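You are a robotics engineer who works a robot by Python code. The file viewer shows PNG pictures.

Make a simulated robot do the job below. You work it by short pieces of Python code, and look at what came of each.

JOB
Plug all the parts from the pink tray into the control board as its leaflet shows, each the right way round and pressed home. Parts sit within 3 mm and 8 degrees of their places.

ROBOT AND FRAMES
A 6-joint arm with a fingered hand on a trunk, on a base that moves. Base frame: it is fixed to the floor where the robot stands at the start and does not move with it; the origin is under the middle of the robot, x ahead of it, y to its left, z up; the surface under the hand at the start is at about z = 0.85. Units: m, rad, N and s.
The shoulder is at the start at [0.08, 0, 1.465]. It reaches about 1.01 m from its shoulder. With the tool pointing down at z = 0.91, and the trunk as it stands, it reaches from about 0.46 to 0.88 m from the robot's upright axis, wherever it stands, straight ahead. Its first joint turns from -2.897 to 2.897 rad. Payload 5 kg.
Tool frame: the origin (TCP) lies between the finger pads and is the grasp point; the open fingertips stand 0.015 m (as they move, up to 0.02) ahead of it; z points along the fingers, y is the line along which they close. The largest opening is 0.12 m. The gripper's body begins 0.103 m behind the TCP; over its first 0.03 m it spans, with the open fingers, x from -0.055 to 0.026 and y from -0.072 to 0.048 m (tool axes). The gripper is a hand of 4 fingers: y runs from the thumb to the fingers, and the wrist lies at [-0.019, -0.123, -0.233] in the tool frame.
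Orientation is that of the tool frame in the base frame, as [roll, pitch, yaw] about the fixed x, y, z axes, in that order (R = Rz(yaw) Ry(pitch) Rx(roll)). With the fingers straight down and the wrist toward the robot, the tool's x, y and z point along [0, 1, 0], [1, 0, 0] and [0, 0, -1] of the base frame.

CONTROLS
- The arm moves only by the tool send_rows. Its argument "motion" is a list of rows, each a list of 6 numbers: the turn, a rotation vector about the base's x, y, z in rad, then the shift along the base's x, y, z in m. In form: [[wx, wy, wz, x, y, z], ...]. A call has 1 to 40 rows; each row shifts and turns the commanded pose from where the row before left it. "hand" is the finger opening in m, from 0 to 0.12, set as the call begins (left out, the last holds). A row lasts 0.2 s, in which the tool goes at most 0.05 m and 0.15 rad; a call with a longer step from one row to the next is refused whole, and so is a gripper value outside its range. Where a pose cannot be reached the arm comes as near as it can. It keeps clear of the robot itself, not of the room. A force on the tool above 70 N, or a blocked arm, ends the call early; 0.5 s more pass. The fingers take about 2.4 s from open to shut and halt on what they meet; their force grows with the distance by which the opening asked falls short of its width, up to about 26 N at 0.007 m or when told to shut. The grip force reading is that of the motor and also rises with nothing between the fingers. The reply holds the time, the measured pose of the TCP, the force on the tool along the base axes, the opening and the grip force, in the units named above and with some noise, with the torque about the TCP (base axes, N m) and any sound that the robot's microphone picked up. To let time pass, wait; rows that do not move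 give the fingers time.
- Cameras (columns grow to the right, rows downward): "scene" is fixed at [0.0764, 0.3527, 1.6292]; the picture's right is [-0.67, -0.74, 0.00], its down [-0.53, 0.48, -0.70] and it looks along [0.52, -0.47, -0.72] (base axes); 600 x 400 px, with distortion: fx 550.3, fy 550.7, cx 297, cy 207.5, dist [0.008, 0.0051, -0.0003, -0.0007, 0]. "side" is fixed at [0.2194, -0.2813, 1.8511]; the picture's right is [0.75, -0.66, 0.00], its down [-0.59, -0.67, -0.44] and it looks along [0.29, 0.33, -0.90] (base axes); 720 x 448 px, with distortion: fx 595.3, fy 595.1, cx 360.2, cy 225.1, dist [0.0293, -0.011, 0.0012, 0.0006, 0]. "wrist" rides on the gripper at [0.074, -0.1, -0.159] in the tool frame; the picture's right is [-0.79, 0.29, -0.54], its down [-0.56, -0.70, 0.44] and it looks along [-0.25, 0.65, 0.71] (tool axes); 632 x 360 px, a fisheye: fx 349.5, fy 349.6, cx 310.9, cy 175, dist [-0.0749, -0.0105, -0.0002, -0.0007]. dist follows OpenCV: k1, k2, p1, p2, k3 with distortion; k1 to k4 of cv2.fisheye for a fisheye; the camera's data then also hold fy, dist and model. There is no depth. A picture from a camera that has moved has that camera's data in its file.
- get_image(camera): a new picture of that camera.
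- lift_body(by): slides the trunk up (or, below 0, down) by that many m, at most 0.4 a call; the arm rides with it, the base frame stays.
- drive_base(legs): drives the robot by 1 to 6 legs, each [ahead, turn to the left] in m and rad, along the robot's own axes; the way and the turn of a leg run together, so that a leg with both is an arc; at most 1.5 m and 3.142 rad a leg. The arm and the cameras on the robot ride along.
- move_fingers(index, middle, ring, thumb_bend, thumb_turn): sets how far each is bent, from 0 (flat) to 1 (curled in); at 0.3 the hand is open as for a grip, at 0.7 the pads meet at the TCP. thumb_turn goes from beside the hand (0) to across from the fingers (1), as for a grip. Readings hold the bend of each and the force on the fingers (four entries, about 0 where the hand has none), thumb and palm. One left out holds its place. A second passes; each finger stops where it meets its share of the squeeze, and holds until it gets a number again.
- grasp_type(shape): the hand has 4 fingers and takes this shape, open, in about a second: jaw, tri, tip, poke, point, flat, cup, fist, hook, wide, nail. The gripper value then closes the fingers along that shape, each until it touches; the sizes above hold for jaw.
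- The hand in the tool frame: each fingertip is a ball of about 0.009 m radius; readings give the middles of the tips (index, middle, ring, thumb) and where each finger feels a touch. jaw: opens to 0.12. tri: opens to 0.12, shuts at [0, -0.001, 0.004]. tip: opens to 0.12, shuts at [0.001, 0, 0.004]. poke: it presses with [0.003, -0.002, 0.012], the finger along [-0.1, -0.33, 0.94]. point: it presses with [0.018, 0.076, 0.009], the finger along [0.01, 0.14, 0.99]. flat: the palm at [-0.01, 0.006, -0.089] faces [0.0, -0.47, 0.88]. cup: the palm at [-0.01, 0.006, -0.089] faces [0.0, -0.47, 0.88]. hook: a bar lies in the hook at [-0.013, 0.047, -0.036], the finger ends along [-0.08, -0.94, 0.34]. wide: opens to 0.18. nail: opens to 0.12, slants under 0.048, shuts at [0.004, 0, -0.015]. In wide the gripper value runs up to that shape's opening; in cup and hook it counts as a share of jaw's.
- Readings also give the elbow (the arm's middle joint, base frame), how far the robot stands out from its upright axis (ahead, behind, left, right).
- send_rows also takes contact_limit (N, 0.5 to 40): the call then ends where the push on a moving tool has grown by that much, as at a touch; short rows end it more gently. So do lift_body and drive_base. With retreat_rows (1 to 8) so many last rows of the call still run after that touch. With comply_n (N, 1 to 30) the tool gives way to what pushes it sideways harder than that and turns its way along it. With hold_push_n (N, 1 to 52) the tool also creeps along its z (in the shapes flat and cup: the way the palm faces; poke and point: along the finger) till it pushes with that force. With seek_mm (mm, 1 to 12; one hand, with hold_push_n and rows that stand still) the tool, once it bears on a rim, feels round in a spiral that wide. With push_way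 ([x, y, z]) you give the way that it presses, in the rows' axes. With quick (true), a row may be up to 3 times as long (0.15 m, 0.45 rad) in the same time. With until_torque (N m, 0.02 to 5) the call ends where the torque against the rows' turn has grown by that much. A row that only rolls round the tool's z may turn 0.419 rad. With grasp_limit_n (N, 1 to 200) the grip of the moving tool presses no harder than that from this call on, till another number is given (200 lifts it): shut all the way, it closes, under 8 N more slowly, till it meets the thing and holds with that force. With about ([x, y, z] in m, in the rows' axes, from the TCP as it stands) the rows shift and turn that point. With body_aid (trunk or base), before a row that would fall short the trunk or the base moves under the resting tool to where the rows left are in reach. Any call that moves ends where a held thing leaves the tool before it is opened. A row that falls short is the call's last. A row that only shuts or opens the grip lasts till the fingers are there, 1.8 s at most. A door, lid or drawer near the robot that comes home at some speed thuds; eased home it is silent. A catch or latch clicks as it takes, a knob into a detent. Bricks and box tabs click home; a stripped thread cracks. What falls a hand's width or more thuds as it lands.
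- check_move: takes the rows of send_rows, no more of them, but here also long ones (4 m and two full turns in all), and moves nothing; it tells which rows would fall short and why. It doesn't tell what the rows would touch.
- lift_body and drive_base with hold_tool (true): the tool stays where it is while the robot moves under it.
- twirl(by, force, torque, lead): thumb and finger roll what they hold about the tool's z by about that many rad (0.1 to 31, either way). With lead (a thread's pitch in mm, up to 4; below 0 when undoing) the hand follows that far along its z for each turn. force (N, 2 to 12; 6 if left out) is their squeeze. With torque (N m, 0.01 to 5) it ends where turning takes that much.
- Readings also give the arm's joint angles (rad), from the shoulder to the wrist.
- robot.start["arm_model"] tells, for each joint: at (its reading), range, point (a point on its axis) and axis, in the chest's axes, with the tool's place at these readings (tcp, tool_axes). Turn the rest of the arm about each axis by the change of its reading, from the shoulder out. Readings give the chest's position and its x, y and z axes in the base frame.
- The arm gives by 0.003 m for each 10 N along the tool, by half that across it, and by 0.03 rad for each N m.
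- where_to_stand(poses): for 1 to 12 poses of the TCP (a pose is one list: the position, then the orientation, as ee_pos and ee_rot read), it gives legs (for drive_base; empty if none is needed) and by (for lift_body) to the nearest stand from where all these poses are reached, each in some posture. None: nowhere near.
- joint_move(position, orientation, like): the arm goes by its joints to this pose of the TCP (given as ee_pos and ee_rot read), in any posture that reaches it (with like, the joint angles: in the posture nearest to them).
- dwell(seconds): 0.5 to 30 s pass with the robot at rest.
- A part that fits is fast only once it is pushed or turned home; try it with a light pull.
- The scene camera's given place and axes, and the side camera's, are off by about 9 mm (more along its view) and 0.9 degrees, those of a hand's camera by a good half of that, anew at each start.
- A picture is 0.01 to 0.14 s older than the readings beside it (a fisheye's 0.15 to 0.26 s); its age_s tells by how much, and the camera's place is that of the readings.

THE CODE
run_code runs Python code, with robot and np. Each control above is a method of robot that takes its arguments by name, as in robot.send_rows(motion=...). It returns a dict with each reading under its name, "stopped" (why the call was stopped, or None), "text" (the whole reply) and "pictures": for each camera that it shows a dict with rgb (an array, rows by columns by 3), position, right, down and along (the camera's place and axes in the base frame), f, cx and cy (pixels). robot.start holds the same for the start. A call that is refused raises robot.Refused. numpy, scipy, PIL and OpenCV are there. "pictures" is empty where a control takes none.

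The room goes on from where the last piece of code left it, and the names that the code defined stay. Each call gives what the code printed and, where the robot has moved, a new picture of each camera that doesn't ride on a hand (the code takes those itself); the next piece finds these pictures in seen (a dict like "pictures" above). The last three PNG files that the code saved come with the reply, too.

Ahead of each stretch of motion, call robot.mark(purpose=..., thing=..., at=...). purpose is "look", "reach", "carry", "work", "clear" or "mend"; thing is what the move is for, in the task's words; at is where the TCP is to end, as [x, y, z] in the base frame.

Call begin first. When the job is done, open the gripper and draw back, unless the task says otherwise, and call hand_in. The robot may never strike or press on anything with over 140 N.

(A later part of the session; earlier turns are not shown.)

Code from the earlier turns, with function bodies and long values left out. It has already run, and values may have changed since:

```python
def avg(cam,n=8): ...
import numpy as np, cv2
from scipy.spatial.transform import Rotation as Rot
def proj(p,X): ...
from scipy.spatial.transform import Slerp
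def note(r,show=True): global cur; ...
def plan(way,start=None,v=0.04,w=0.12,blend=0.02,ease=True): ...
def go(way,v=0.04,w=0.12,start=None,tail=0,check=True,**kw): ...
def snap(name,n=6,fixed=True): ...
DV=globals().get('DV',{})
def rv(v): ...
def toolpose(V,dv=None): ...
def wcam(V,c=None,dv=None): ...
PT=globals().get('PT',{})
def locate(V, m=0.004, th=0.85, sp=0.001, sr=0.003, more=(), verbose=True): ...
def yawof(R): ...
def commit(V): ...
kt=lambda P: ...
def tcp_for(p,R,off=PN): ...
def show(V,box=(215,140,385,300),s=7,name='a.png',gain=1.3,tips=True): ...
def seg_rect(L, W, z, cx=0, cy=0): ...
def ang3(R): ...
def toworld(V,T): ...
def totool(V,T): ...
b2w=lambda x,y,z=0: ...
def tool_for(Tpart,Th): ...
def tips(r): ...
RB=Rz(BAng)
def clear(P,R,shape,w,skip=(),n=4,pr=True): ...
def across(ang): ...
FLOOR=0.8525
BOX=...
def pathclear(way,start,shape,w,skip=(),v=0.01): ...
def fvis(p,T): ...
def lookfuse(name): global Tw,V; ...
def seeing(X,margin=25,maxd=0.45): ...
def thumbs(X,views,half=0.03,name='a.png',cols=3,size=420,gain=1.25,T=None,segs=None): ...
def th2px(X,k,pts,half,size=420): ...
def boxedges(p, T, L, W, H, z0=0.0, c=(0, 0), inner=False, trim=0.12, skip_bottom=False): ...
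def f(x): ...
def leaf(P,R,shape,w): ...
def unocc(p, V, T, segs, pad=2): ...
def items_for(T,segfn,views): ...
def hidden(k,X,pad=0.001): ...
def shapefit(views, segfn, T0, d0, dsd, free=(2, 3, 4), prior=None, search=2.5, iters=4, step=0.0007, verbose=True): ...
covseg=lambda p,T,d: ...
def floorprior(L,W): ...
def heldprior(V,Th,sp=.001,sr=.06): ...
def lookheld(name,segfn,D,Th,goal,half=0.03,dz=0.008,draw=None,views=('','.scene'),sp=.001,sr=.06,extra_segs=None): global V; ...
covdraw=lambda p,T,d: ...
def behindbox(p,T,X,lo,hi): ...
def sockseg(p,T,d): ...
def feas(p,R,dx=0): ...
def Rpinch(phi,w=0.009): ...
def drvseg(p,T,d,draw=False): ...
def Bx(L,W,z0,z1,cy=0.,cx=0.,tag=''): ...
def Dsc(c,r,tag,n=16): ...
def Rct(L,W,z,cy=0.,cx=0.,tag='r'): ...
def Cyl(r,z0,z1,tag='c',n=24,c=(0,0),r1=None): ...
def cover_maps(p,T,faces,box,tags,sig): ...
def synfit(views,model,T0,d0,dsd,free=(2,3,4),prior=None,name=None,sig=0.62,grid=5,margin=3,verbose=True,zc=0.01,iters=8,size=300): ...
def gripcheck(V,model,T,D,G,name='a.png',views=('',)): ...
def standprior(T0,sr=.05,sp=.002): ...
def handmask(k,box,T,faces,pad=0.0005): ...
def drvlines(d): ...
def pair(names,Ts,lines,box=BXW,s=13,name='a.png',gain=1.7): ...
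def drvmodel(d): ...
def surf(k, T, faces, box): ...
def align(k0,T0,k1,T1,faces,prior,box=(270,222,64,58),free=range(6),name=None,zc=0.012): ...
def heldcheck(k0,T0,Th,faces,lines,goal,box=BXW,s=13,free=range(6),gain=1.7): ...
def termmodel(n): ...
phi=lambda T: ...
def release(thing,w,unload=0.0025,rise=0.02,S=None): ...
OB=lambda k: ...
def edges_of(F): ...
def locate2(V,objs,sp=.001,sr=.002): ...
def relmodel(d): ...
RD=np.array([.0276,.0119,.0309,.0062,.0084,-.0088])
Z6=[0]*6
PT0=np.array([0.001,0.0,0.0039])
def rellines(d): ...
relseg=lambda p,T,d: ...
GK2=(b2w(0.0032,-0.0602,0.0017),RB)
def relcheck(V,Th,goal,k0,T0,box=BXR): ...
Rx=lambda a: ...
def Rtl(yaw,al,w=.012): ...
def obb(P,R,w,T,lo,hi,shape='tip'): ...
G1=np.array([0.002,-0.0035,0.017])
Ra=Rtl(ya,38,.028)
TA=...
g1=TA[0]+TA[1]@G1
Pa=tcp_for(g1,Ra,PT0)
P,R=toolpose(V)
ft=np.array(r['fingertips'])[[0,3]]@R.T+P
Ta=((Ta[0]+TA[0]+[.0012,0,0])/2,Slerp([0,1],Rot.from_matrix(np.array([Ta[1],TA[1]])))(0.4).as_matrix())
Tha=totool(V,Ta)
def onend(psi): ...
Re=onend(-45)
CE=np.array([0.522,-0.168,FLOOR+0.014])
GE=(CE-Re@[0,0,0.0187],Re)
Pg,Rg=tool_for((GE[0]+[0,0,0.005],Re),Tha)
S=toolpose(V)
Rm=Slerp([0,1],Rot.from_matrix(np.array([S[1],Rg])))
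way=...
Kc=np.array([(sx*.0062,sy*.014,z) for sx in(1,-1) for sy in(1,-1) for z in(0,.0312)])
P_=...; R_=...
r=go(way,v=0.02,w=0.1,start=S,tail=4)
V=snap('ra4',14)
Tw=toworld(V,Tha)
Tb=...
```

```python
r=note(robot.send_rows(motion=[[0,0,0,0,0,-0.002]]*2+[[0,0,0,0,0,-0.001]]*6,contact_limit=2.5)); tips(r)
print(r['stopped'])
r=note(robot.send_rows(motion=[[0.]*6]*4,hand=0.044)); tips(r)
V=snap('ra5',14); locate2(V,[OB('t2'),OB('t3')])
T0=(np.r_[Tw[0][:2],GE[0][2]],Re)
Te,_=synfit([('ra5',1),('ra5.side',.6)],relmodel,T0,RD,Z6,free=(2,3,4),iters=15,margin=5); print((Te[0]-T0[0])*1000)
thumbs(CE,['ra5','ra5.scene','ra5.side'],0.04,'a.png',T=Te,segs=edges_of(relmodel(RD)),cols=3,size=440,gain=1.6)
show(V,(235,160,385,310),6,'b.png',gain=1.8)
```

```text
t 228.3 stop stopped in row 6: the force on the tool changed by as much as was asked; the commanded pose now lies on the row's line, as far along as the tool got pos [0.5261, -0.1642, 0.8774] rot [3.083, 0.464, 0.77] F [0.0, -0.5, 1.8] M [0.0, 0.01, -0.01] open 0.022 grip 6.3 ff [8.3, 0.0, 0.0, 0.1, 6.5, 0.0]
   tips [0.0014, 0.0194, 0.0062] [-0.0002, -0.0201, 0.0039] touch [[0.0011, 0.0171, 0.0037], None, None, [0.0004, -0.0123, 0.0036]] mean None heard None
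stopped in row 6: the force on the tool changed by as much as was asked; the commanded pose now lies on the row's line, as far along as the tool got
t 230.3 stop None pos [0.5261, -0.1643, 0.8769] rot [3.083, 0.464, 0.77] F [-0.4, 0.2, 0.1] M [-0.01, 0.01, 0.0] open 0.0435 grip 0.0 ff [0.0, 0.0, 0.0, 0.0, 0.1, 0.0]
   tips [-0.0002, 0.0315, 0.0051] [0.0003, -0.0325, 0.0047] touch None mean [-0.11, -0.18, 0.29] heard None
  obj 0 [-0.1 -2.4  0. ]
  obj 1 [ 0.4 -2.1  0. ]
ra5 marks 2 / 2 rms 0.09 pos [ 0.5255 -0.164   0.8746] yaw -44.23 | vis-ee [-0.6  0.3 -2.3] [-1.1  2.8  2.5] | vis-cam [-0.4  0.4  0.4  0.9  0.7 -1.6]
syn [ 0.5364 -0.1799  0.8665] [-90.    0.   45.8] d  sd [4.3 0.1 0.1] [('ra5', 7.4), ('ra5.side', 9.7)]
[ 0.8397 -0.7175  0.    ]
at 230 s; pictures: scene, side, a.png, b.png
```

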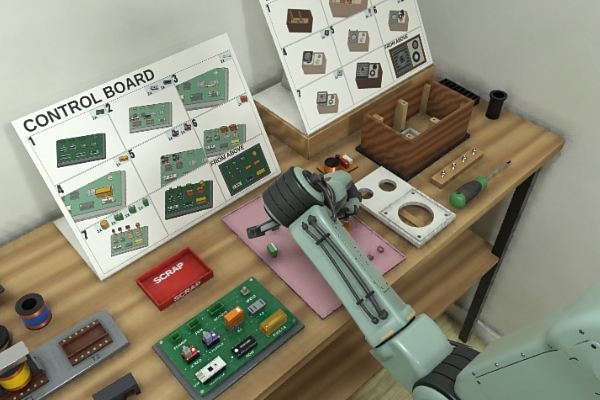

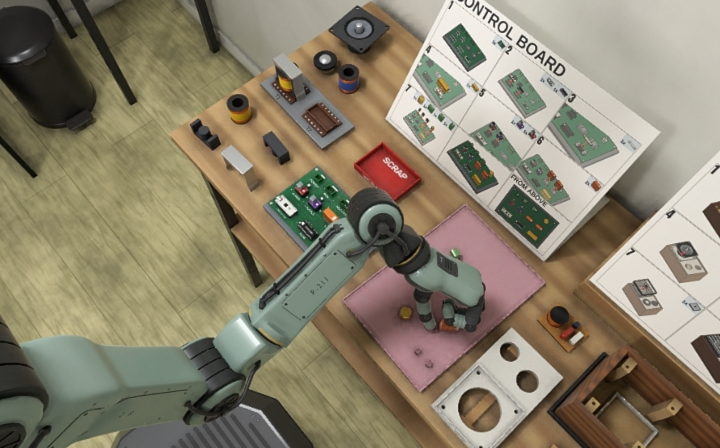

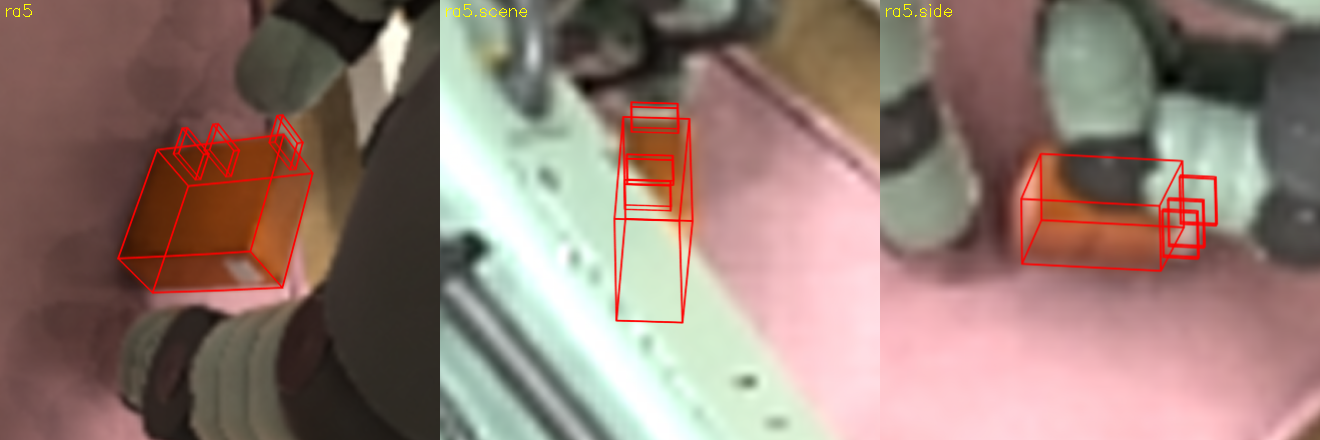

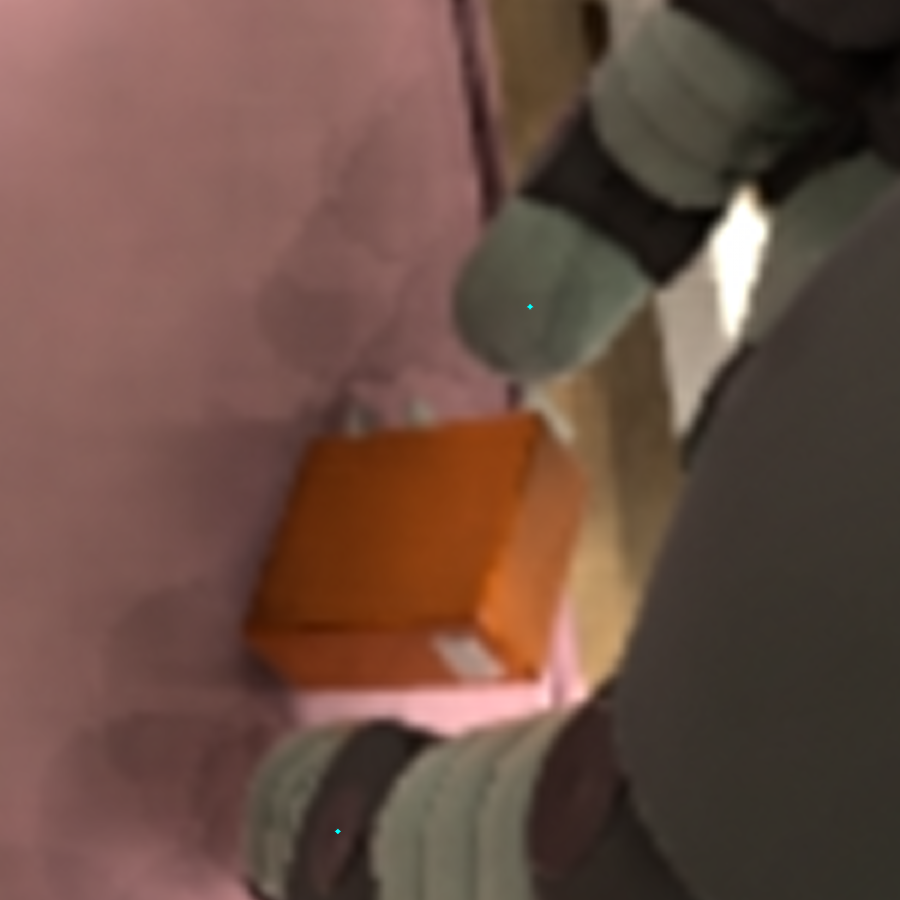

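```python
ce=Te[0]+Te[1]@[0,0,0.0156]; psi2=np.degrees(np.arctan2(Te[1][1,0],Te[1][0,0])); print(ce,psi2)
BOX['relE']=(ce[0],ce[1],psi2,0.0312,0.0124,FLOOR+0.028)
G2=np.array([0,-0.0015,0.023]); R2=Rtl(psi2,-45); P2=tcp_for(Te[0]+Te[1]@G2,R2,np.array([.001,.0002,.0039])); clear(P2,R2,'tip',.022,n=5)
S=toolpose(V); Rm=Slerp([0,1],Rot.from_matrix(np.array([S[1],R2])))
way=[(S[0]+[0,0,0.026],S[1]),(S[0]+[-0.002,0.0,0.036],Rm(0.2).as_matrix()),(P2+[0,0,0.038],Rm(0.9).as_matrix()),(P2+[0,0,0.024],R2)]
pathclear(way[:1],S,'tip',.044); pathclear(way[1:],way[0],'tip',.044); pathclear(way[1:],way[0],'tip',.022)
robot.mark(purpose='mend',thing='tipped relay',at=[float(x) for x in P2])
r=go(way[:1],v=0.012,start=S)
r=go(way[1:],v=0.015,w=0.125,start=way[0],tail=4,hand=0.022); tips(r)
V=snap('ra6',14); locate2(V,[OB('t2'),OB('t3')]); print('aim',P2+[0,0,.024]); show(V,(0,0,632,360),2,'b.png',gain=1.0)
Te2,_=synfit([('ra6',1),('ra5',1),('ra6.side',.6),('ra6.scene',.6)],relmodel,Te,RD,Z6,free=(2,3,4),iters=15,margin=4,name='a.png')
```

```text
[ 0.5252 -0.1691  0.8665] 45.84072651306289
[(2.9, 'floor', 'tnail'), (4.2, 'relE', 'thumb'), (19.3, 'crL', 'thumb'), (21.6, 'crR', 'thumb'), (21.8, 'crLe', 'thumb')]
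path: least room at [ 0.5255 -0.164   0.8833] [(3.3, 'relE', 'index'), (13.1, 'floor', 'tnail')]
path: least room at [ 0.5252 -0.164   0.9022] [(13.5, 'relE', 'index'), (31.8, 'floor', 'tnail')]
path: least room at [ 0.5252 -0.164   0.9022] [(7.0, 'relE', 'inail'), (32.4, 'floor', 'tnail')]
t 231.5 stop None pos [0.5256, -0.1667, 0.9009] rot [3.083, 0.464, 0.77] F [-0.3, -0.3, -0.4] M [0.01, 0.0, 0.0] open 0.0435 grip 0.1 ff [0.0, 0.0, 0.1, 0.0, 0.0, 0.1]
t 235.1 stop None pos [0.5186, -0.1655, 0.8996] rot [3.029, 0.784, 2.282] F [0.1, -0.7, -0.1] M [0.02, 0.0, -0.01] open 0.0241 grip 0.1 ff [0.1, 0.0, 0.1, 0.0, 0.1, 0.1]
   tips [0.0022, 0.0201, 0.0051] [0.0004, -0.0204, 0.0032] touch None mean [-0.25, -0.34, -0.23] heard None
  obj 0 [ 1.  -0.7  0. ]
  obj 1 [ 0.6 -1.   0. ]
ra6 marks 2 / 2 rms 0.15 pos [ 0.5189 -0.165   0.898 ] yaw 45.52 | vis-ee [ 0.3  0.5 -1.6] [-0.9 -0.7  3.6] | vis-cam [ 0.2 -0.   0.6 -0.4  0.8 -0.1]
aim [ 0.5181 -0.1628  0.8954]
syn [ 0.5372 -0.1787  0.8665] [-90.    0.   47.9] d  sd [2.6 0.  0. ] [('ra6', 7.9), ('ra5', 7.7), ('ra6.side', 10.6), ('ra6.scene', 11.5)]
at 235 s; pictures: scene, side, b.png, a.png
```

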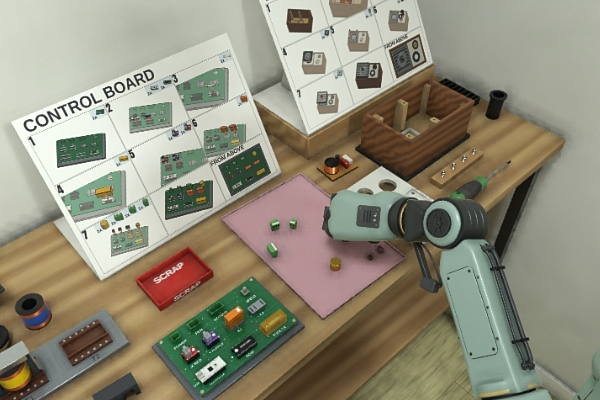

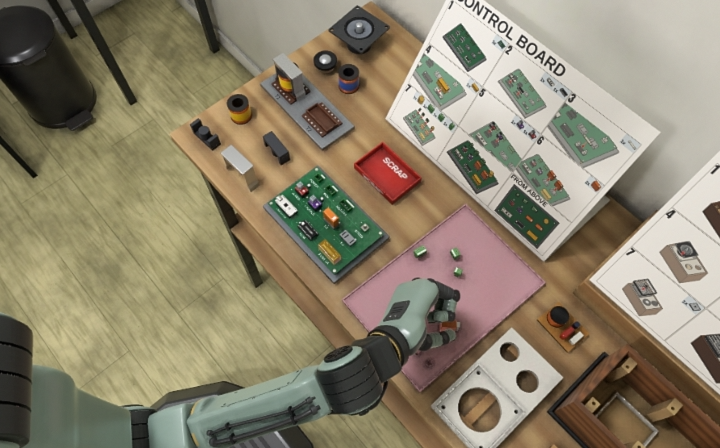

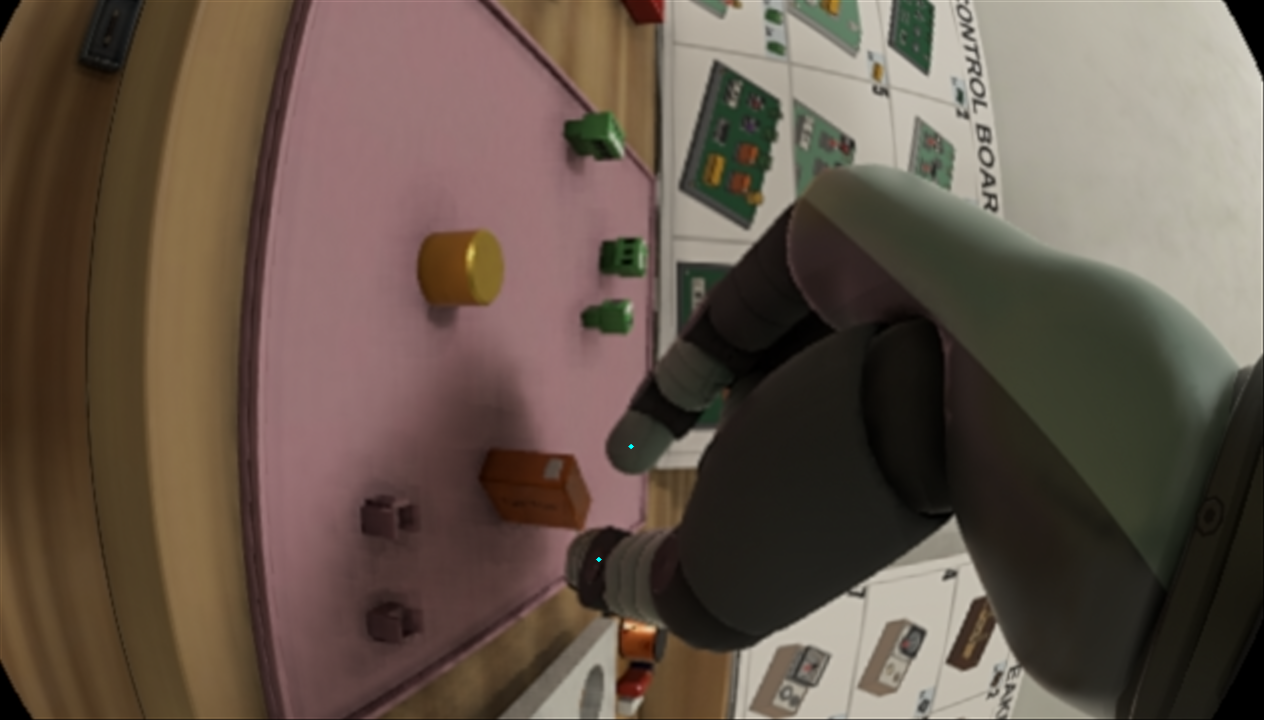

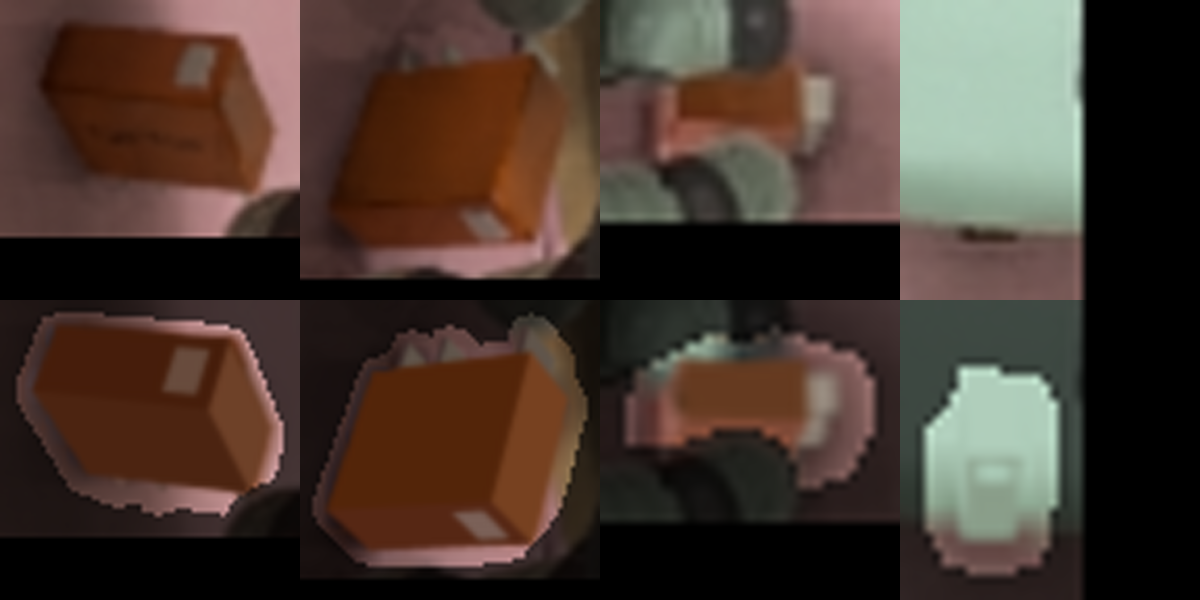

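```python
knobmodel=lambda d: Cyl(d[0],0,d[1],r1=d[2],n=32)
TK=(np.array([0.4858,-0.1022,FLOOR]),np.eye(3))
TK,KD=synfit([('fuse1',1),('fuse3',1),('pur1',1),('rb1',1),('rb2',1),('ra1',1),('nail29',1),('ra2.side',.5)],knobmodel,TK,[.0095,.0155,.0095],[.002]*3,free=(3,4),iters=14,name='a.png')
def locate3(V,objs,sp=.0012,sr=.002):
    n=V['name']; more=[]
    for i,(m,T,D,zc) in enumerate(objs):
        t0=T[0].copy(); T1,_=synfit([(n,1)],m,T,D,[0]*len(D),free=(3,4,5),verbose=False,margin=4,iters=12,prior=lambda t,R,d:(t-t0)/.001)
        key='_o%d'%i; PT[key]=T[0]+[0,0,zc]; more.append((key,proj(wcam(V),T1[0]+[0,0,zc]),.25)); print('  obj',i,np.round((T1[0]-T[0])*1000,1))
    out=locate(V,more=more,sp=sp,sr=sr); V['ob']=[o for o in V['ob'] if not o[0].startswith('_o')]; return out
KO=(knobmodel,TK,KD,.01)
locate3(V,[OB('t2'),OB('t3'),OB('t4'),KO])
t0=Te[0].copy()
Te3,_=synfit([('ra6',1)],relmodel,Te2,RD,Z6,free=(2,3,4,5),iters=15,margin=4,prior=lambda t,R,d:(t-t0)/.0005)
Te2,_=synfit([('ra6',1),('ra5',1),('ra6.side',.5),('ra5.side',.5)],relmodel,Te3,RD,Z6,free=(2,3,4,5),iters=15,margin=4,name='b.png')
```

```text
syn [ 0.485  -0.1013  0.8525] [0. 0. 0.] d [ 7.7 15.   9. ] sd [0.  0.  0.1 0.  0. ] [('fuse1', 3.2), ('fuse3', 3.5), ('pur1', 5.8), ('rb1', 3.7), ('rb2', 5.6), ('ra1', 4.5), ('nail29', 3.4), ('ra2.side', 5.3)]
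  obj 0 [ 0.8  0.2 -0.2]
  obj 1 [ 1.9  0.  -0.7]
  obj 2 [ 2.   0.5 -0.8]
  obj 3 [0. 0. 0.]
ra6 marks 4 / 4 rms 0.13 pos [ 0.5184 -0.165   0.8982] yaw 45.53 | vis-ee [-0.2  0.5 -1.4] [-0.4 -0.5  3.8] | vis-cam [ 0.7  0.2  0.8 -0.8  0.7  0.1]
syn [ 0.5393 -0.1794  0.8668] [-90.    0.   46.8] d  sd [3.1 0.2 0.1 0.1] [('ra6', 6.4)]
syn [ 0.537  -0.1787  0.8675] [-90.    0.   47.3] d  sd [2.3 0.  0.  0. ] [('ra6', 6.8), ('ra5', 7.4), ('ra6.side', 10.3), ('ra5.side', 8.8)]
at 235 s; pictures: a.png, b.png
```

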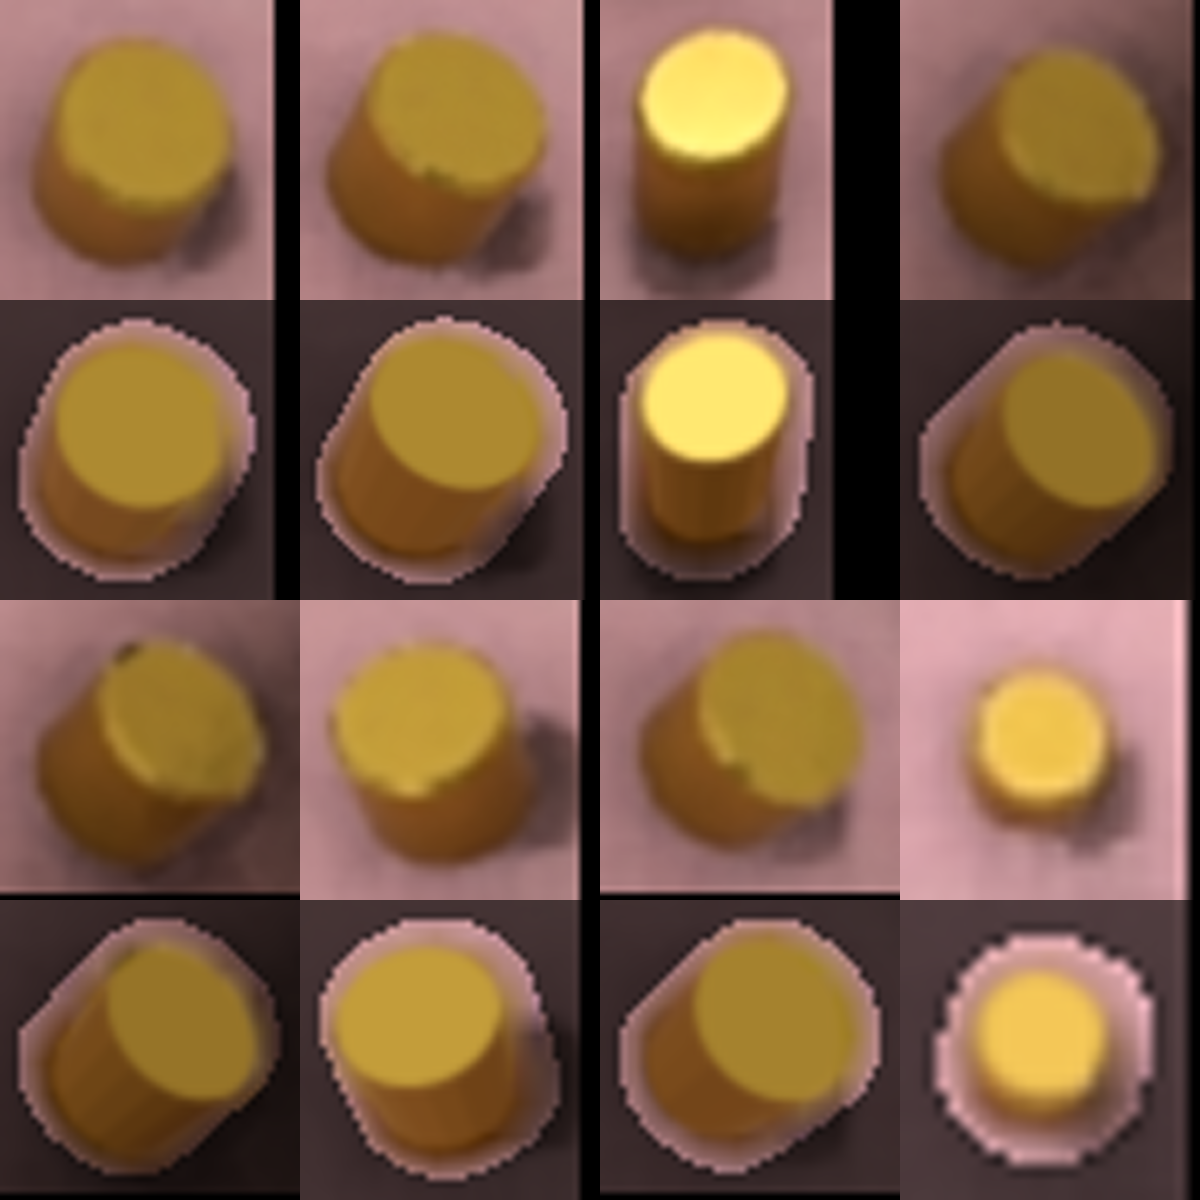

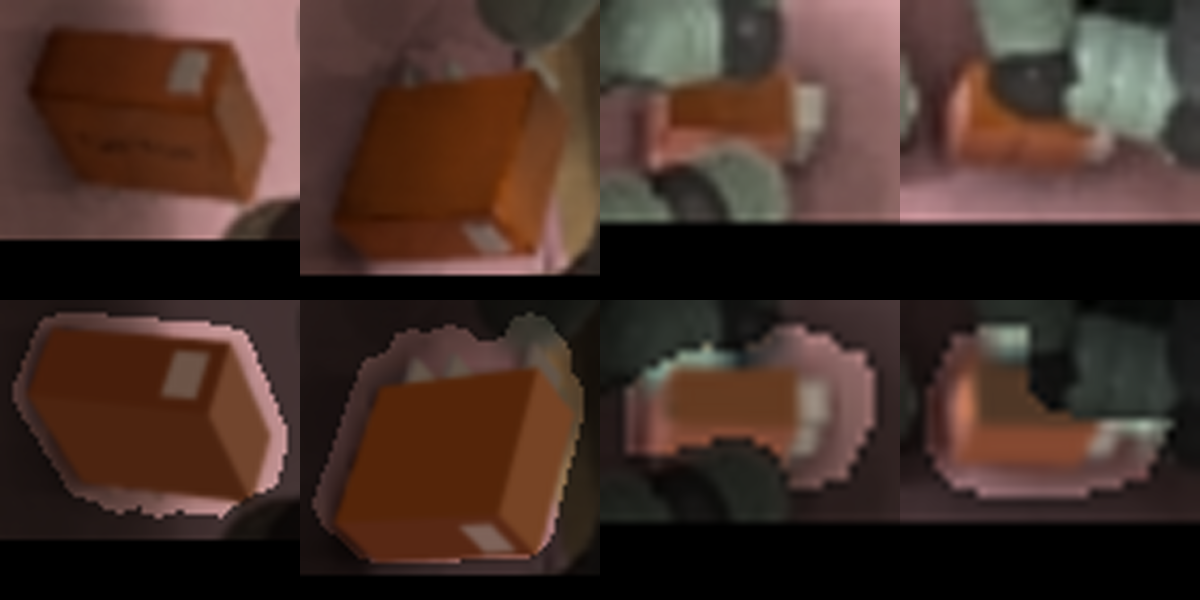

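```python
Te=(np.array([0.5378,-0.1789,0.8668]),onend(-43)); psi2=47
R2=Rtl(psi2,-45); P2=tcp_for(Te[0]+Te[1]@G2,R2,np.array([.001,.0002,.0039]))
r=go([(P2+[0,0,0.017],R2),(P2,R2)],v=0.006,start=toolpose(V),tail=3,contact_limit=4); tips(r)
V=snap('ra7',14); KD=np.array([.0093,.015,.0093]); KO=(knobmodel,TK,KD,.01); locate3(V,[OB('t2'),OB('t3'),OB('t4'),KO]); print('aim',P2)
relseg2=lambda p,T,d:boxedges(p,T,.028,.0123,.0312-.0062,z0=.0312,trim=.08,inner=True)+seg_rect(.0048,.0073,.0312,0,-.0088)
t0=Te[0].copy(); T7,_=shapefit([('ra7',1),('ra7.side',.3)],relseg2,Te,[0.],[0],free=(2,3,4,5),prior=lambda t,R,d:(t-t0)/[.001,.001,.0005],search=3.5)
P,R=toolpose(V); print('grip point in tool',R.T@(T7[0]+T7[1]@G2-P)*1000); ft=np.array(r['fingertips'])[[0,3]]@R.T+P; print('balls in the part frame',(ft-T7[0])@T7[1]*1000)
thumbs(T7[0]+T7[1]@[0,0,.018],['ra7','ra7.side'],0.035,'a.png',T=T7,segs=edges_of(relmodel(RD)),cols=2,size=640,gain=1.7)
```

```text
t 237.1 stop None pos [0.5185, -0.1616, 0.8701] rot [3.029, 0.779, 2.303] F [0.3, -0.1, 0.7] M [0.03, 0.0, 0.0] open 0.0241 grip 0.0 ff [0.0, 0.0, 0.1, 0.1, 0.0, 0.0]
   tips [0.0022, 0.0201, 0.0051] [0.0004, -0.0204, 0.0032] touch None mean [0.06, 0.61, -0.27] heard None
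  obj 0 [ 0.5 -0.7  1.8]
  obj 1 [ 0.  -0.7  1.2]
  obj 2 [4.1 0.6 0.2]
  obj 3 [ 4.1  0.2 -0. ]
ra7 marks 4 / 4 rms 0.25 pos [ 0.5182 -0.1614  0.8701] yaw 46.79 | vis-ee [-0.3  0.2 -0. ] [-1.9  1.1  5.1] | vis-cam [ 1.2 -0.5  2.3 -0.5  0.4 -1.4]
aim [ 0.5192 -0.1622  0.8717]
fit [ 0.5366 -0.1792  0.8679] [-90.    0.   46.9] d [0.] sd [13.7  0.5  0.3  0.1  0. ] [('ra7', 140, 0.46), ('ra7.side', 130, 0.46)]
grip point in tool [-1.3525 -0.5014  2.2221]
balls in the part frame [[ 20.894    1.4281  23.4328]
 [-19.6865   1.9724  23.6066]]
at 237 s; pictures: scene, side, a.png
```

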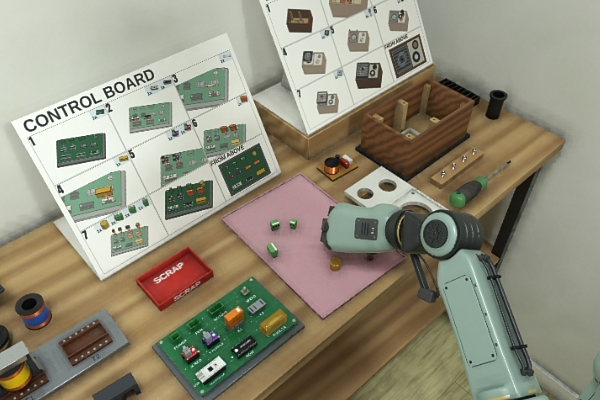

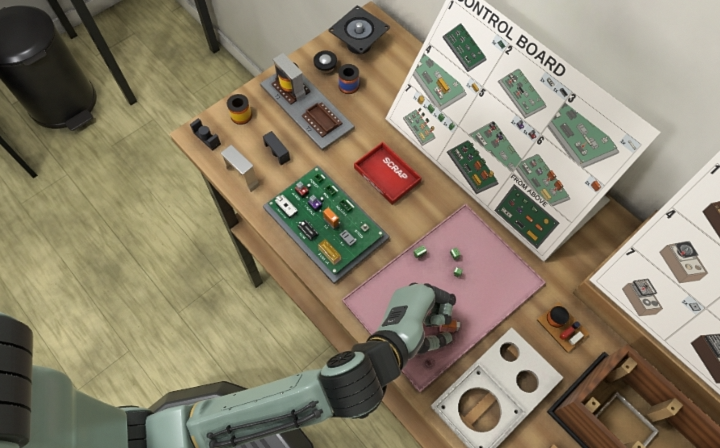

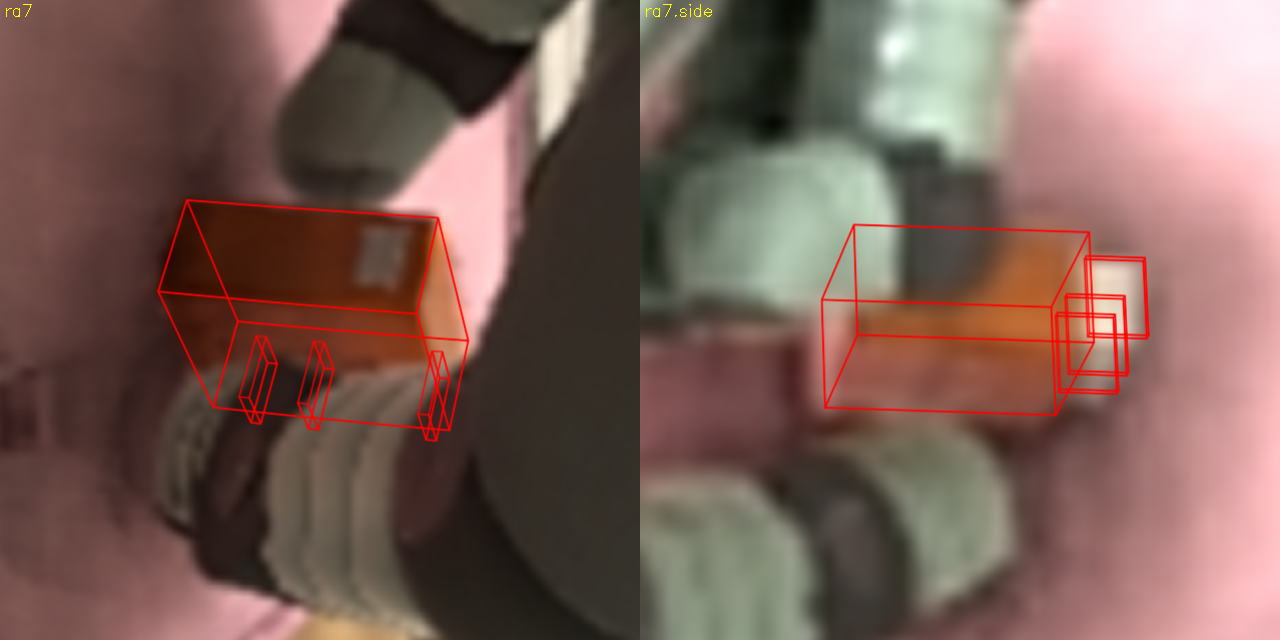

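```python
d=R@[0,-0.0007,0]
note(robot.send_rows(motion=[[0,0,0,float(d[0]),float(d[1]),0.0024]]))
r=note(robot.send_rows(motion=[[0.]*6]*3,hand=0.0,grasp_limit_n=7)); tips(r)
V=snap('ra8',16); DV['ra8']=DV['ra7'].copy(); locate3(V,[OB('t2'),OB('t3'),OB('t4'),KO])
t0=T7[0].copy(); T8,_=shapefit([('ra8',1),('ra8.side',.3)],relseg2,T7,[0.],[0],free=(2,3,4,5),prior=lambda t,R,d:(t-t0)/[.001,.001,.0005],search=3.5)
T8b,_=shapefit([('ra8',1),('ra8.side',.3)],relseg2,T8,[0.],[0],free=range(6),prior=standprior(T8,.03,.001),search=2)
P,R=toolpose(V); ft=np.array(r['fingertips'])[[0,3]]@R.T+P; print('balls in the part frame',(ft-T8[0])@T8[1]*1000)
for T in (T8,T8b): Tn=totool(V,T); print(np.round(Tn[0]*1000,1),ang3(Tn[1]))
thumbs(T8[0]+T8[1]@[0,0,.018],['ra8','ra8.side'],0.035,'a.png',T=T8,segs=edges_of(relmodel(RD)),cols=2,size=640,gain=1.7)
```

```text
t 237.6 stop None pos [0.5189, -0.1633, 0.8731] rot [3.027, 0.779, 2.302] F [0.1, 0.0, 0.2] M [0.03, -0.03, 0.02] open 0.0241 grip 0.1 ff [0.0, 0.1, 0.1, 0.0, 0.1, 0.0]
t 239.5 stop None pos [0.519, -0.1633, 0.873] rot [3.029, 0.779, 2.303] F [-0.6, 0.4, -0.7] M [-0.04, -0.02, -0.03] open 0.0107 grip 6.6 ff [5.5, 0.0, 0.0, 0.0, 5.6, 0.0]
   tips [0.0019, 0.0125, 0.005] [0.0002, -0.0138, 0.0026] touch [[0.0015, 0.0058, 0.0041], None, None, [0.0006, -0.0053, 0.003]] mean [-0.12, 0.23, 0.21] heard None
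  obj 0 [ 0.4 -0.1 -0.3]
  obj 1 [ 1.8 -1.5 -0.8]
  obj 2 [ 2.1 -0.8 -1.1]
  obj 3 [ 6.2  0.8 -2.4]
ra8 marks 3 / 4 rms 0.25 pos [ 0.5147 -0.1639  0.8728] yaw 46.95 | vis-ee [-4.3 -0.6 -0.2] [-0.7  2.5  8. ] | vis-cam [ 1.1  0.5  6.6 -3.8  0.1 -0. ]
fit [ 0.5344 -0.1814  0.8683] [-90.  -0.  46.] d [0.] sd [16.6  0.5  0.4  0.2  0. ] [('ra8', 99, 0.4), ('ra8.side', 132, 0.81)]
fit [ 0.5336 -0.1817  0.8683] [-89.7   0.6  45.1] d [0.] sd [ 7.8 10.  14.6  0.4  0.3  0.2  0. ] [('ra8', 102, 0.36), ('ra8.side', 122, 0.7)]
balls in the part frame [[ 11.8011  -0.5558  24.3392]
 [-14.6492  -1.4033  24.4017]]
[-15.5   0.3  21.7] [134.8  -3.8  87.5]
[-15.3  -0.4  21.4] [135.1  -4.9  87.8]
at 240 s; pictures: scene, side, a.png
```

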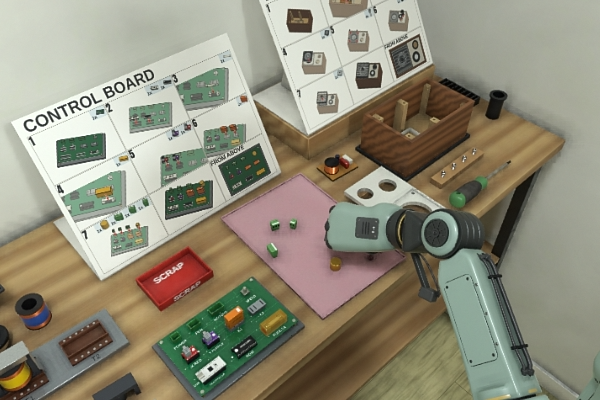

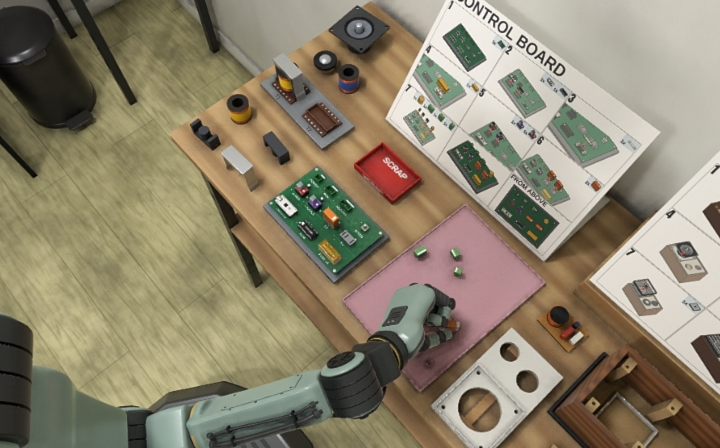

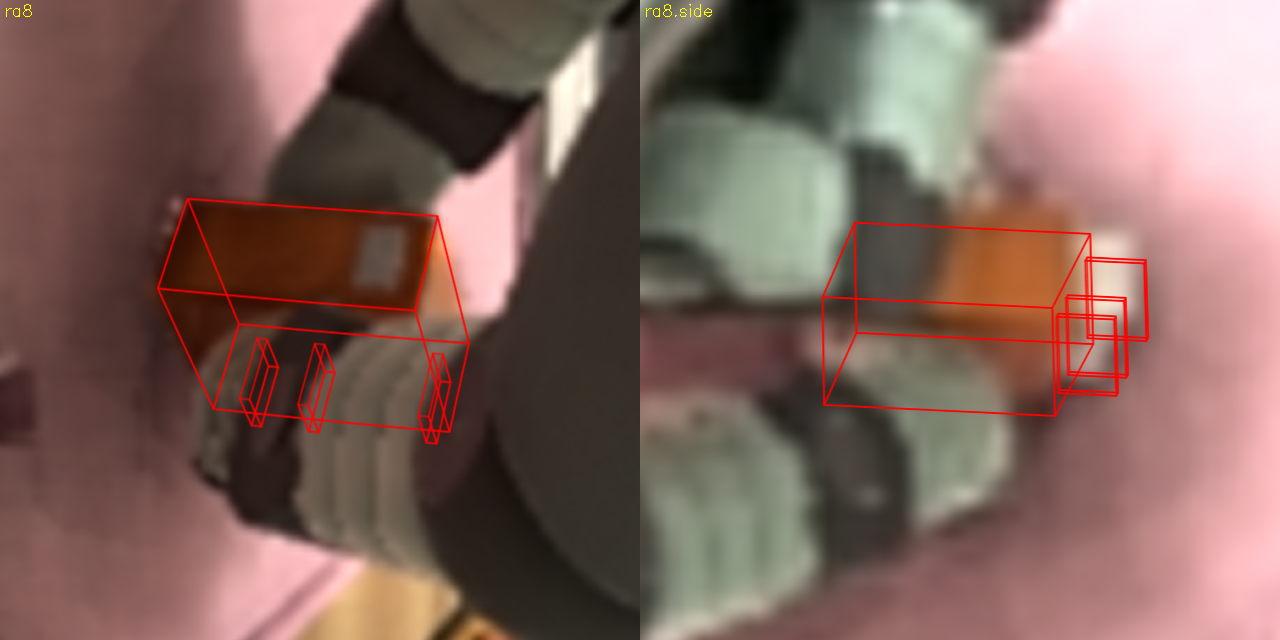

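```python
DV['ra8']=DV['ra7'].copy(); P,R=toolpose(V); print(P)
Th0=totool(V,T8); Th0=(np.array([-.0150,-.0004,.0206]),Rot.from_euler('xyz',[135,-3.8,87.2],degrees=True).as_matrix())
def touchprior(V,Th,yc,G,sr=.02):
    P,R=toolpose(V); t0,R0_=toworld(V,Th)
    return lambda t,Rr,d: np.r_[((R.T@(t+Rr@G-P))[1]-yc)/.0003,(t-t0)/.002,Rot.from_matrix(Rr@R0_.T).as_rotvec()/sr]
T8,_=shapefit([('ra8',1)],relseg2,toworld(V,Th0),[0.],[0],free=range(6),prior=touchprior(V,Th0,.0003,G2),search=2.5); Tha2=totool(V,T8); print(np.round(Tha2[0]*1000,1),ang3(Tha2[1]))
BOX.pop('relE',None)
Pg,Rg=tool_for((GK2[0]+[0,0,0.0105],RB),Tha2); print(Pg,yawof(Rg),ang3(Rg)); clear(Pg-[0,0,0.0105],Rg,'tip',0.022,n=5)
S=(P,R); Rm=Slerp([0,1],Rot.from_matrix(np.array([R,Rg])))
way=[(P+[0,0,0.014],R),(P+[-0.002,0.03,0.046],Rm(0.15).as_matrix()),(Pg+[0.002,-0.03,0.018],Rm(0.95).as_matrix()),(Pg+[0,-0.003,0.008],Rg),(Pg,Rg)]
pathclear(way,S,'tip',0.012); P_,R_=S
for row in plan(way,S,0.024,0.11):
    P_=P_+row[3:]; R_=rv(row[:3])@R_; X=(Kc@Tha2[1].T+Tha2[0])@R_.T+P_; print(round(X[:,2].min(),4),round(X[:,1].max(),3),end=' | ')
robot.mark(purpose='carry',thing='relay',at=[float(x) for x in Pg-[0,0,0.0105]])
r=go(way,v=0.024,w=0.11,start=S,tail=4); tips(r)
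V=snap('ra9',16); locate(V); print('aim',Pg); Tw=toworld(V,Tha2)
thumbs(GK2[0]+[0,0,.022],['ra9','ra9.scene','ra9.side'],0.035,'a.png',T=Tw,segs=edges_of(relmodel(RD)),cols=3,size=440,gain=1.2)
thumbs(GK2[0]+[0,0,.022],['ra9','ra9.scene','ra9.side'],0.035,'b.png',cols=3,size=440,gain=1.2)
```

```text
[ 0.518  -0.1637  0.8714]
fit [ 0.5365 -0.1814  0.8672] [-89.8   0.5  45.1] d [0.] sd [ 8.2 11.9 13.8  0.5  0.3  0.4  0. ] [('ra8', 104, 0.36)]
[-15.2  -0.5  21. ] [135.   -4.7  87.6]
[0.4986 0.0615 0.9086] -4.532959601839566 [177.7 -45.2  87.1]
[(5.4, 's_cover', 'thumb'), (8.1, 's_shaft', 'index'), (10.8, 's_K2', 'thumb'), (11.6, 's_pot', 'inail'), (12.4, 'board', 'tnail')]
path: least room at [ 0.518  -0.1637  0.8813] [(13.2, 'floor', 'tnail'), (29.4, 'crL', 'thumb')]
0.8634 -0.155 | 0.8761 -0.143 | 0.8868 -0.13 | 0.8931 -0.116 | 0.8919 -0.102 | 0.891 -0.088 | 0.8904 -0.074 | 0.89 -0.061 | 0.8899 -0.047 | 0.8901 -0.034 | 0.8907 -0.021 | 0.8915 -0.008 | 0.8927 0.005 | 0.8941 0.017 | 0.8959 0.029 | 0.8979 0.042 | 0.8976 0.056 | 0.8904 0.077 | 0.883 0.08 | t 244.3 stop None pos [0.4982, 0.0615, 0.9096] rot [3.103, -0.783, 1.517] F [-0.2, 0.3, -0.3] M [-0.01, 0.0, 0.02] open 0.0106 grip 6.4 ff [5.8, 0.1, 0.0, 0.0, 5.8, 0.0]
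   tips [0.0019, 0.0125, 0.005] [0.0002, -0.0138, 0.0026] touch [[0.0019, 0.0063, 0.0042], None, None, [0.0007, -0.006, 0.0041]] mean [-0.06, 0.09, -0.29] heard None
ra9 marks 11 / 11 rms 0.20 pos [0.4966 0.0624 0.9073] yaw -4.63 | vis-ee [-1.6  0.9 -2.3] [ 0.9 -3.3  0.2] | vis-cam [-1.1 -0.2  0.  -0.5 -0.2 -0.4]
aim [0.4986 0.0615 0.9086]
at 244 s; pictures: scene, side, a.png, b.png
```

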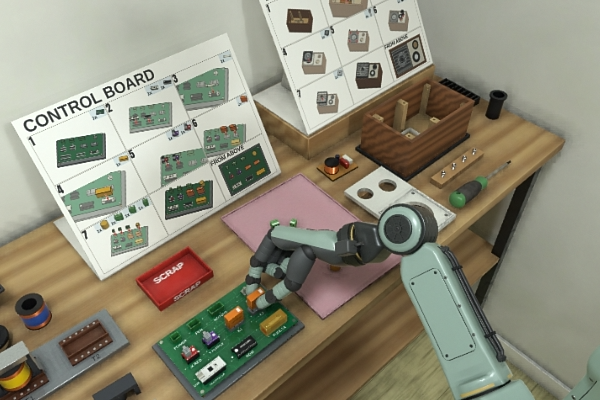

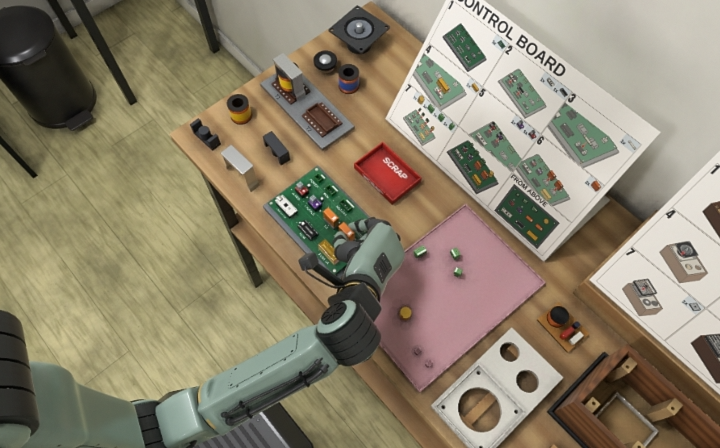

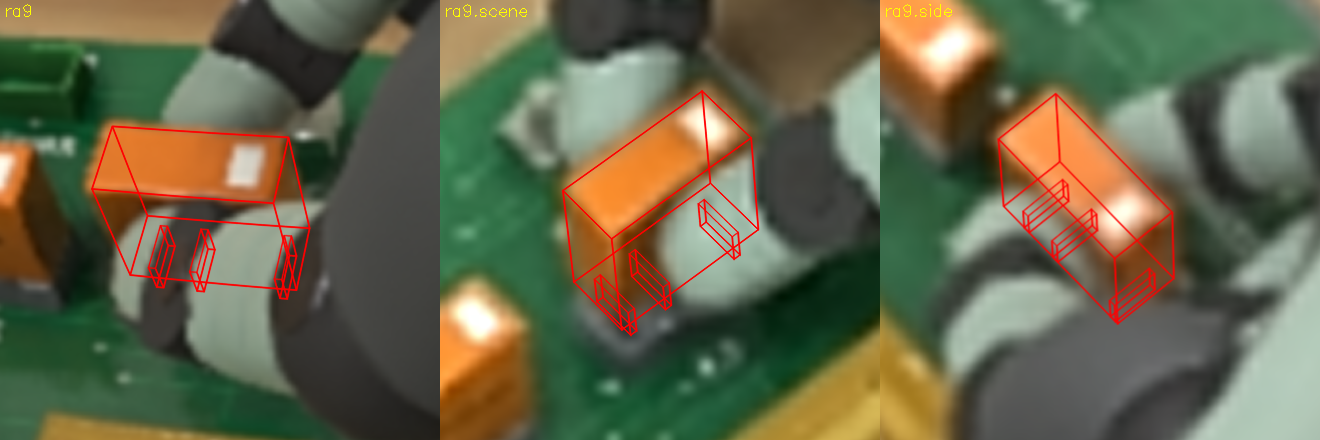

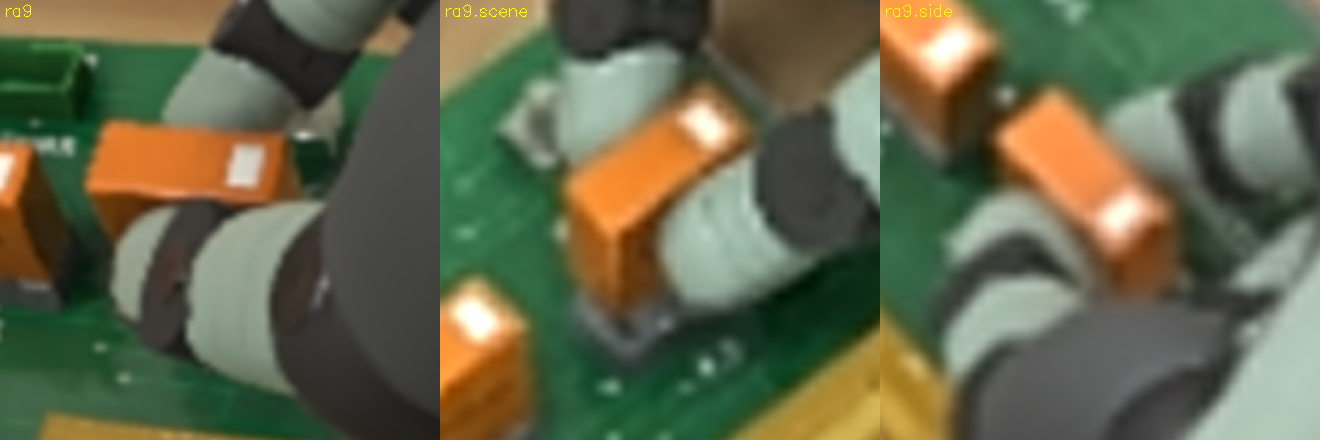

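```python
V['scene']=avg('scene',16); V['side']=avg('side',16)
GK1=(b2w(0.0032,-0.0151,0.0020),RB); GK2=(b2w(0.0032,-0.0602,0.0020),RB)
for k in ('ra9','ra9.scene','ra9.side'):
    T,_=shapefit([(k,1)],relseg2,GK1,[0.],[0],free=(2,3,4),search=2,verbose=False); Ts,_=synfit([(k,1)],relmodel,GK1,RD,Z6,free=(2,3,4),verbose=False,grid=9)
    print(k,'K1 offset edge',np.round((T[0]-GK1[0])*1000,1),round(phi(T),1),'syn',np.round((Ts[0]-GK1[0])*1000,1),round(phi(Ts),1))
vs=[('ra9',1),('ra9.scene',.7),('ra9.side',.7)]
T,_=shapefit(vs,relseg2,GK1,[0.],[0],free=range(6),search=2); print('K1',np.round((T[0]-GK1[0])*1000,1))
T9,_=shapefit(vs,relseg2,Tw,[0.],[0],free=range(6),prior=touchprior(V,Tha2,.0003,G2,.04),search=2)
T9s,_=synfit(vs,relmodel,Tw,RD,Z6,free=range(6),prior=touchprior(V,Tha2,.0003,G2,.04),grid=8,name='a.png',size=400)
for T in (Tw,T9,T9s): print(np.round(RB.T@(T[0]-GK2[0])*1000,1),ang3(RB.T@T[1]),'top',np.round(RB.T@(T[0]+T[1]@[0,0,.031]-GK2[0])*1000,1))
```

```text
ra9 K1 offset edge [-0.9 -0.3  0. ] 0.5 syn [-1.1 -0.4  0. ] 1.3
ra9.scene K1 offset edge [-0.7  0.2  0. ] 1.3 syn [-0.4 -0.2  0. ] 1.8
ra9.side K1 offset edge [-0.7 -0.4  0. ] 0.9 syn [-0.6 -0.3  0. ] 0.6
fit [0.4986 0.1114 0.8723] [ 1.4 -0.7  1. ] d [0.] sd [5.5 5.6 5.5 0.2 0.2 0.2 0. ] [('ra9', 245, 0.35), ('ra9.scene', 238, 0.4), ('ra9.side', 236, 0.46)]
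K1 [-0.2  0.6 -0.4]
fit [0.4981 0.0671 0.8827] [ 0.6 -2.9  0.7] d [0.] sd [ 9.  11.9  9.   0.3  0.3  0.2  0. ] [('ra9', 132, 0.34), ('ra9.scene', 190, 0.54), ('ra9.side', 182, 0.48)]
syn [0.496  0.0656 0.8818] [-2.5  1.5  0.7] d  sd [4.8 4.8 3.9 0.1 0.1 0.1] [('ra9', 11.4), ('ra9.scene', 15.0), ('ra9.side', 11.5)]
[-2.   0.9  8.9] [-0.2 -0.1 -0.1] top [-2.   1.  39.9]
[-1.1  1.5  9.9] [ 0.6 -2.9  0.2] top [-2.6  1.1 40.9]
[-3.2 -0.   9. ] [-2.5  1.5  0.2] top [-2.3  1.4 40. ]
at 244 s; pictures: a.png
```

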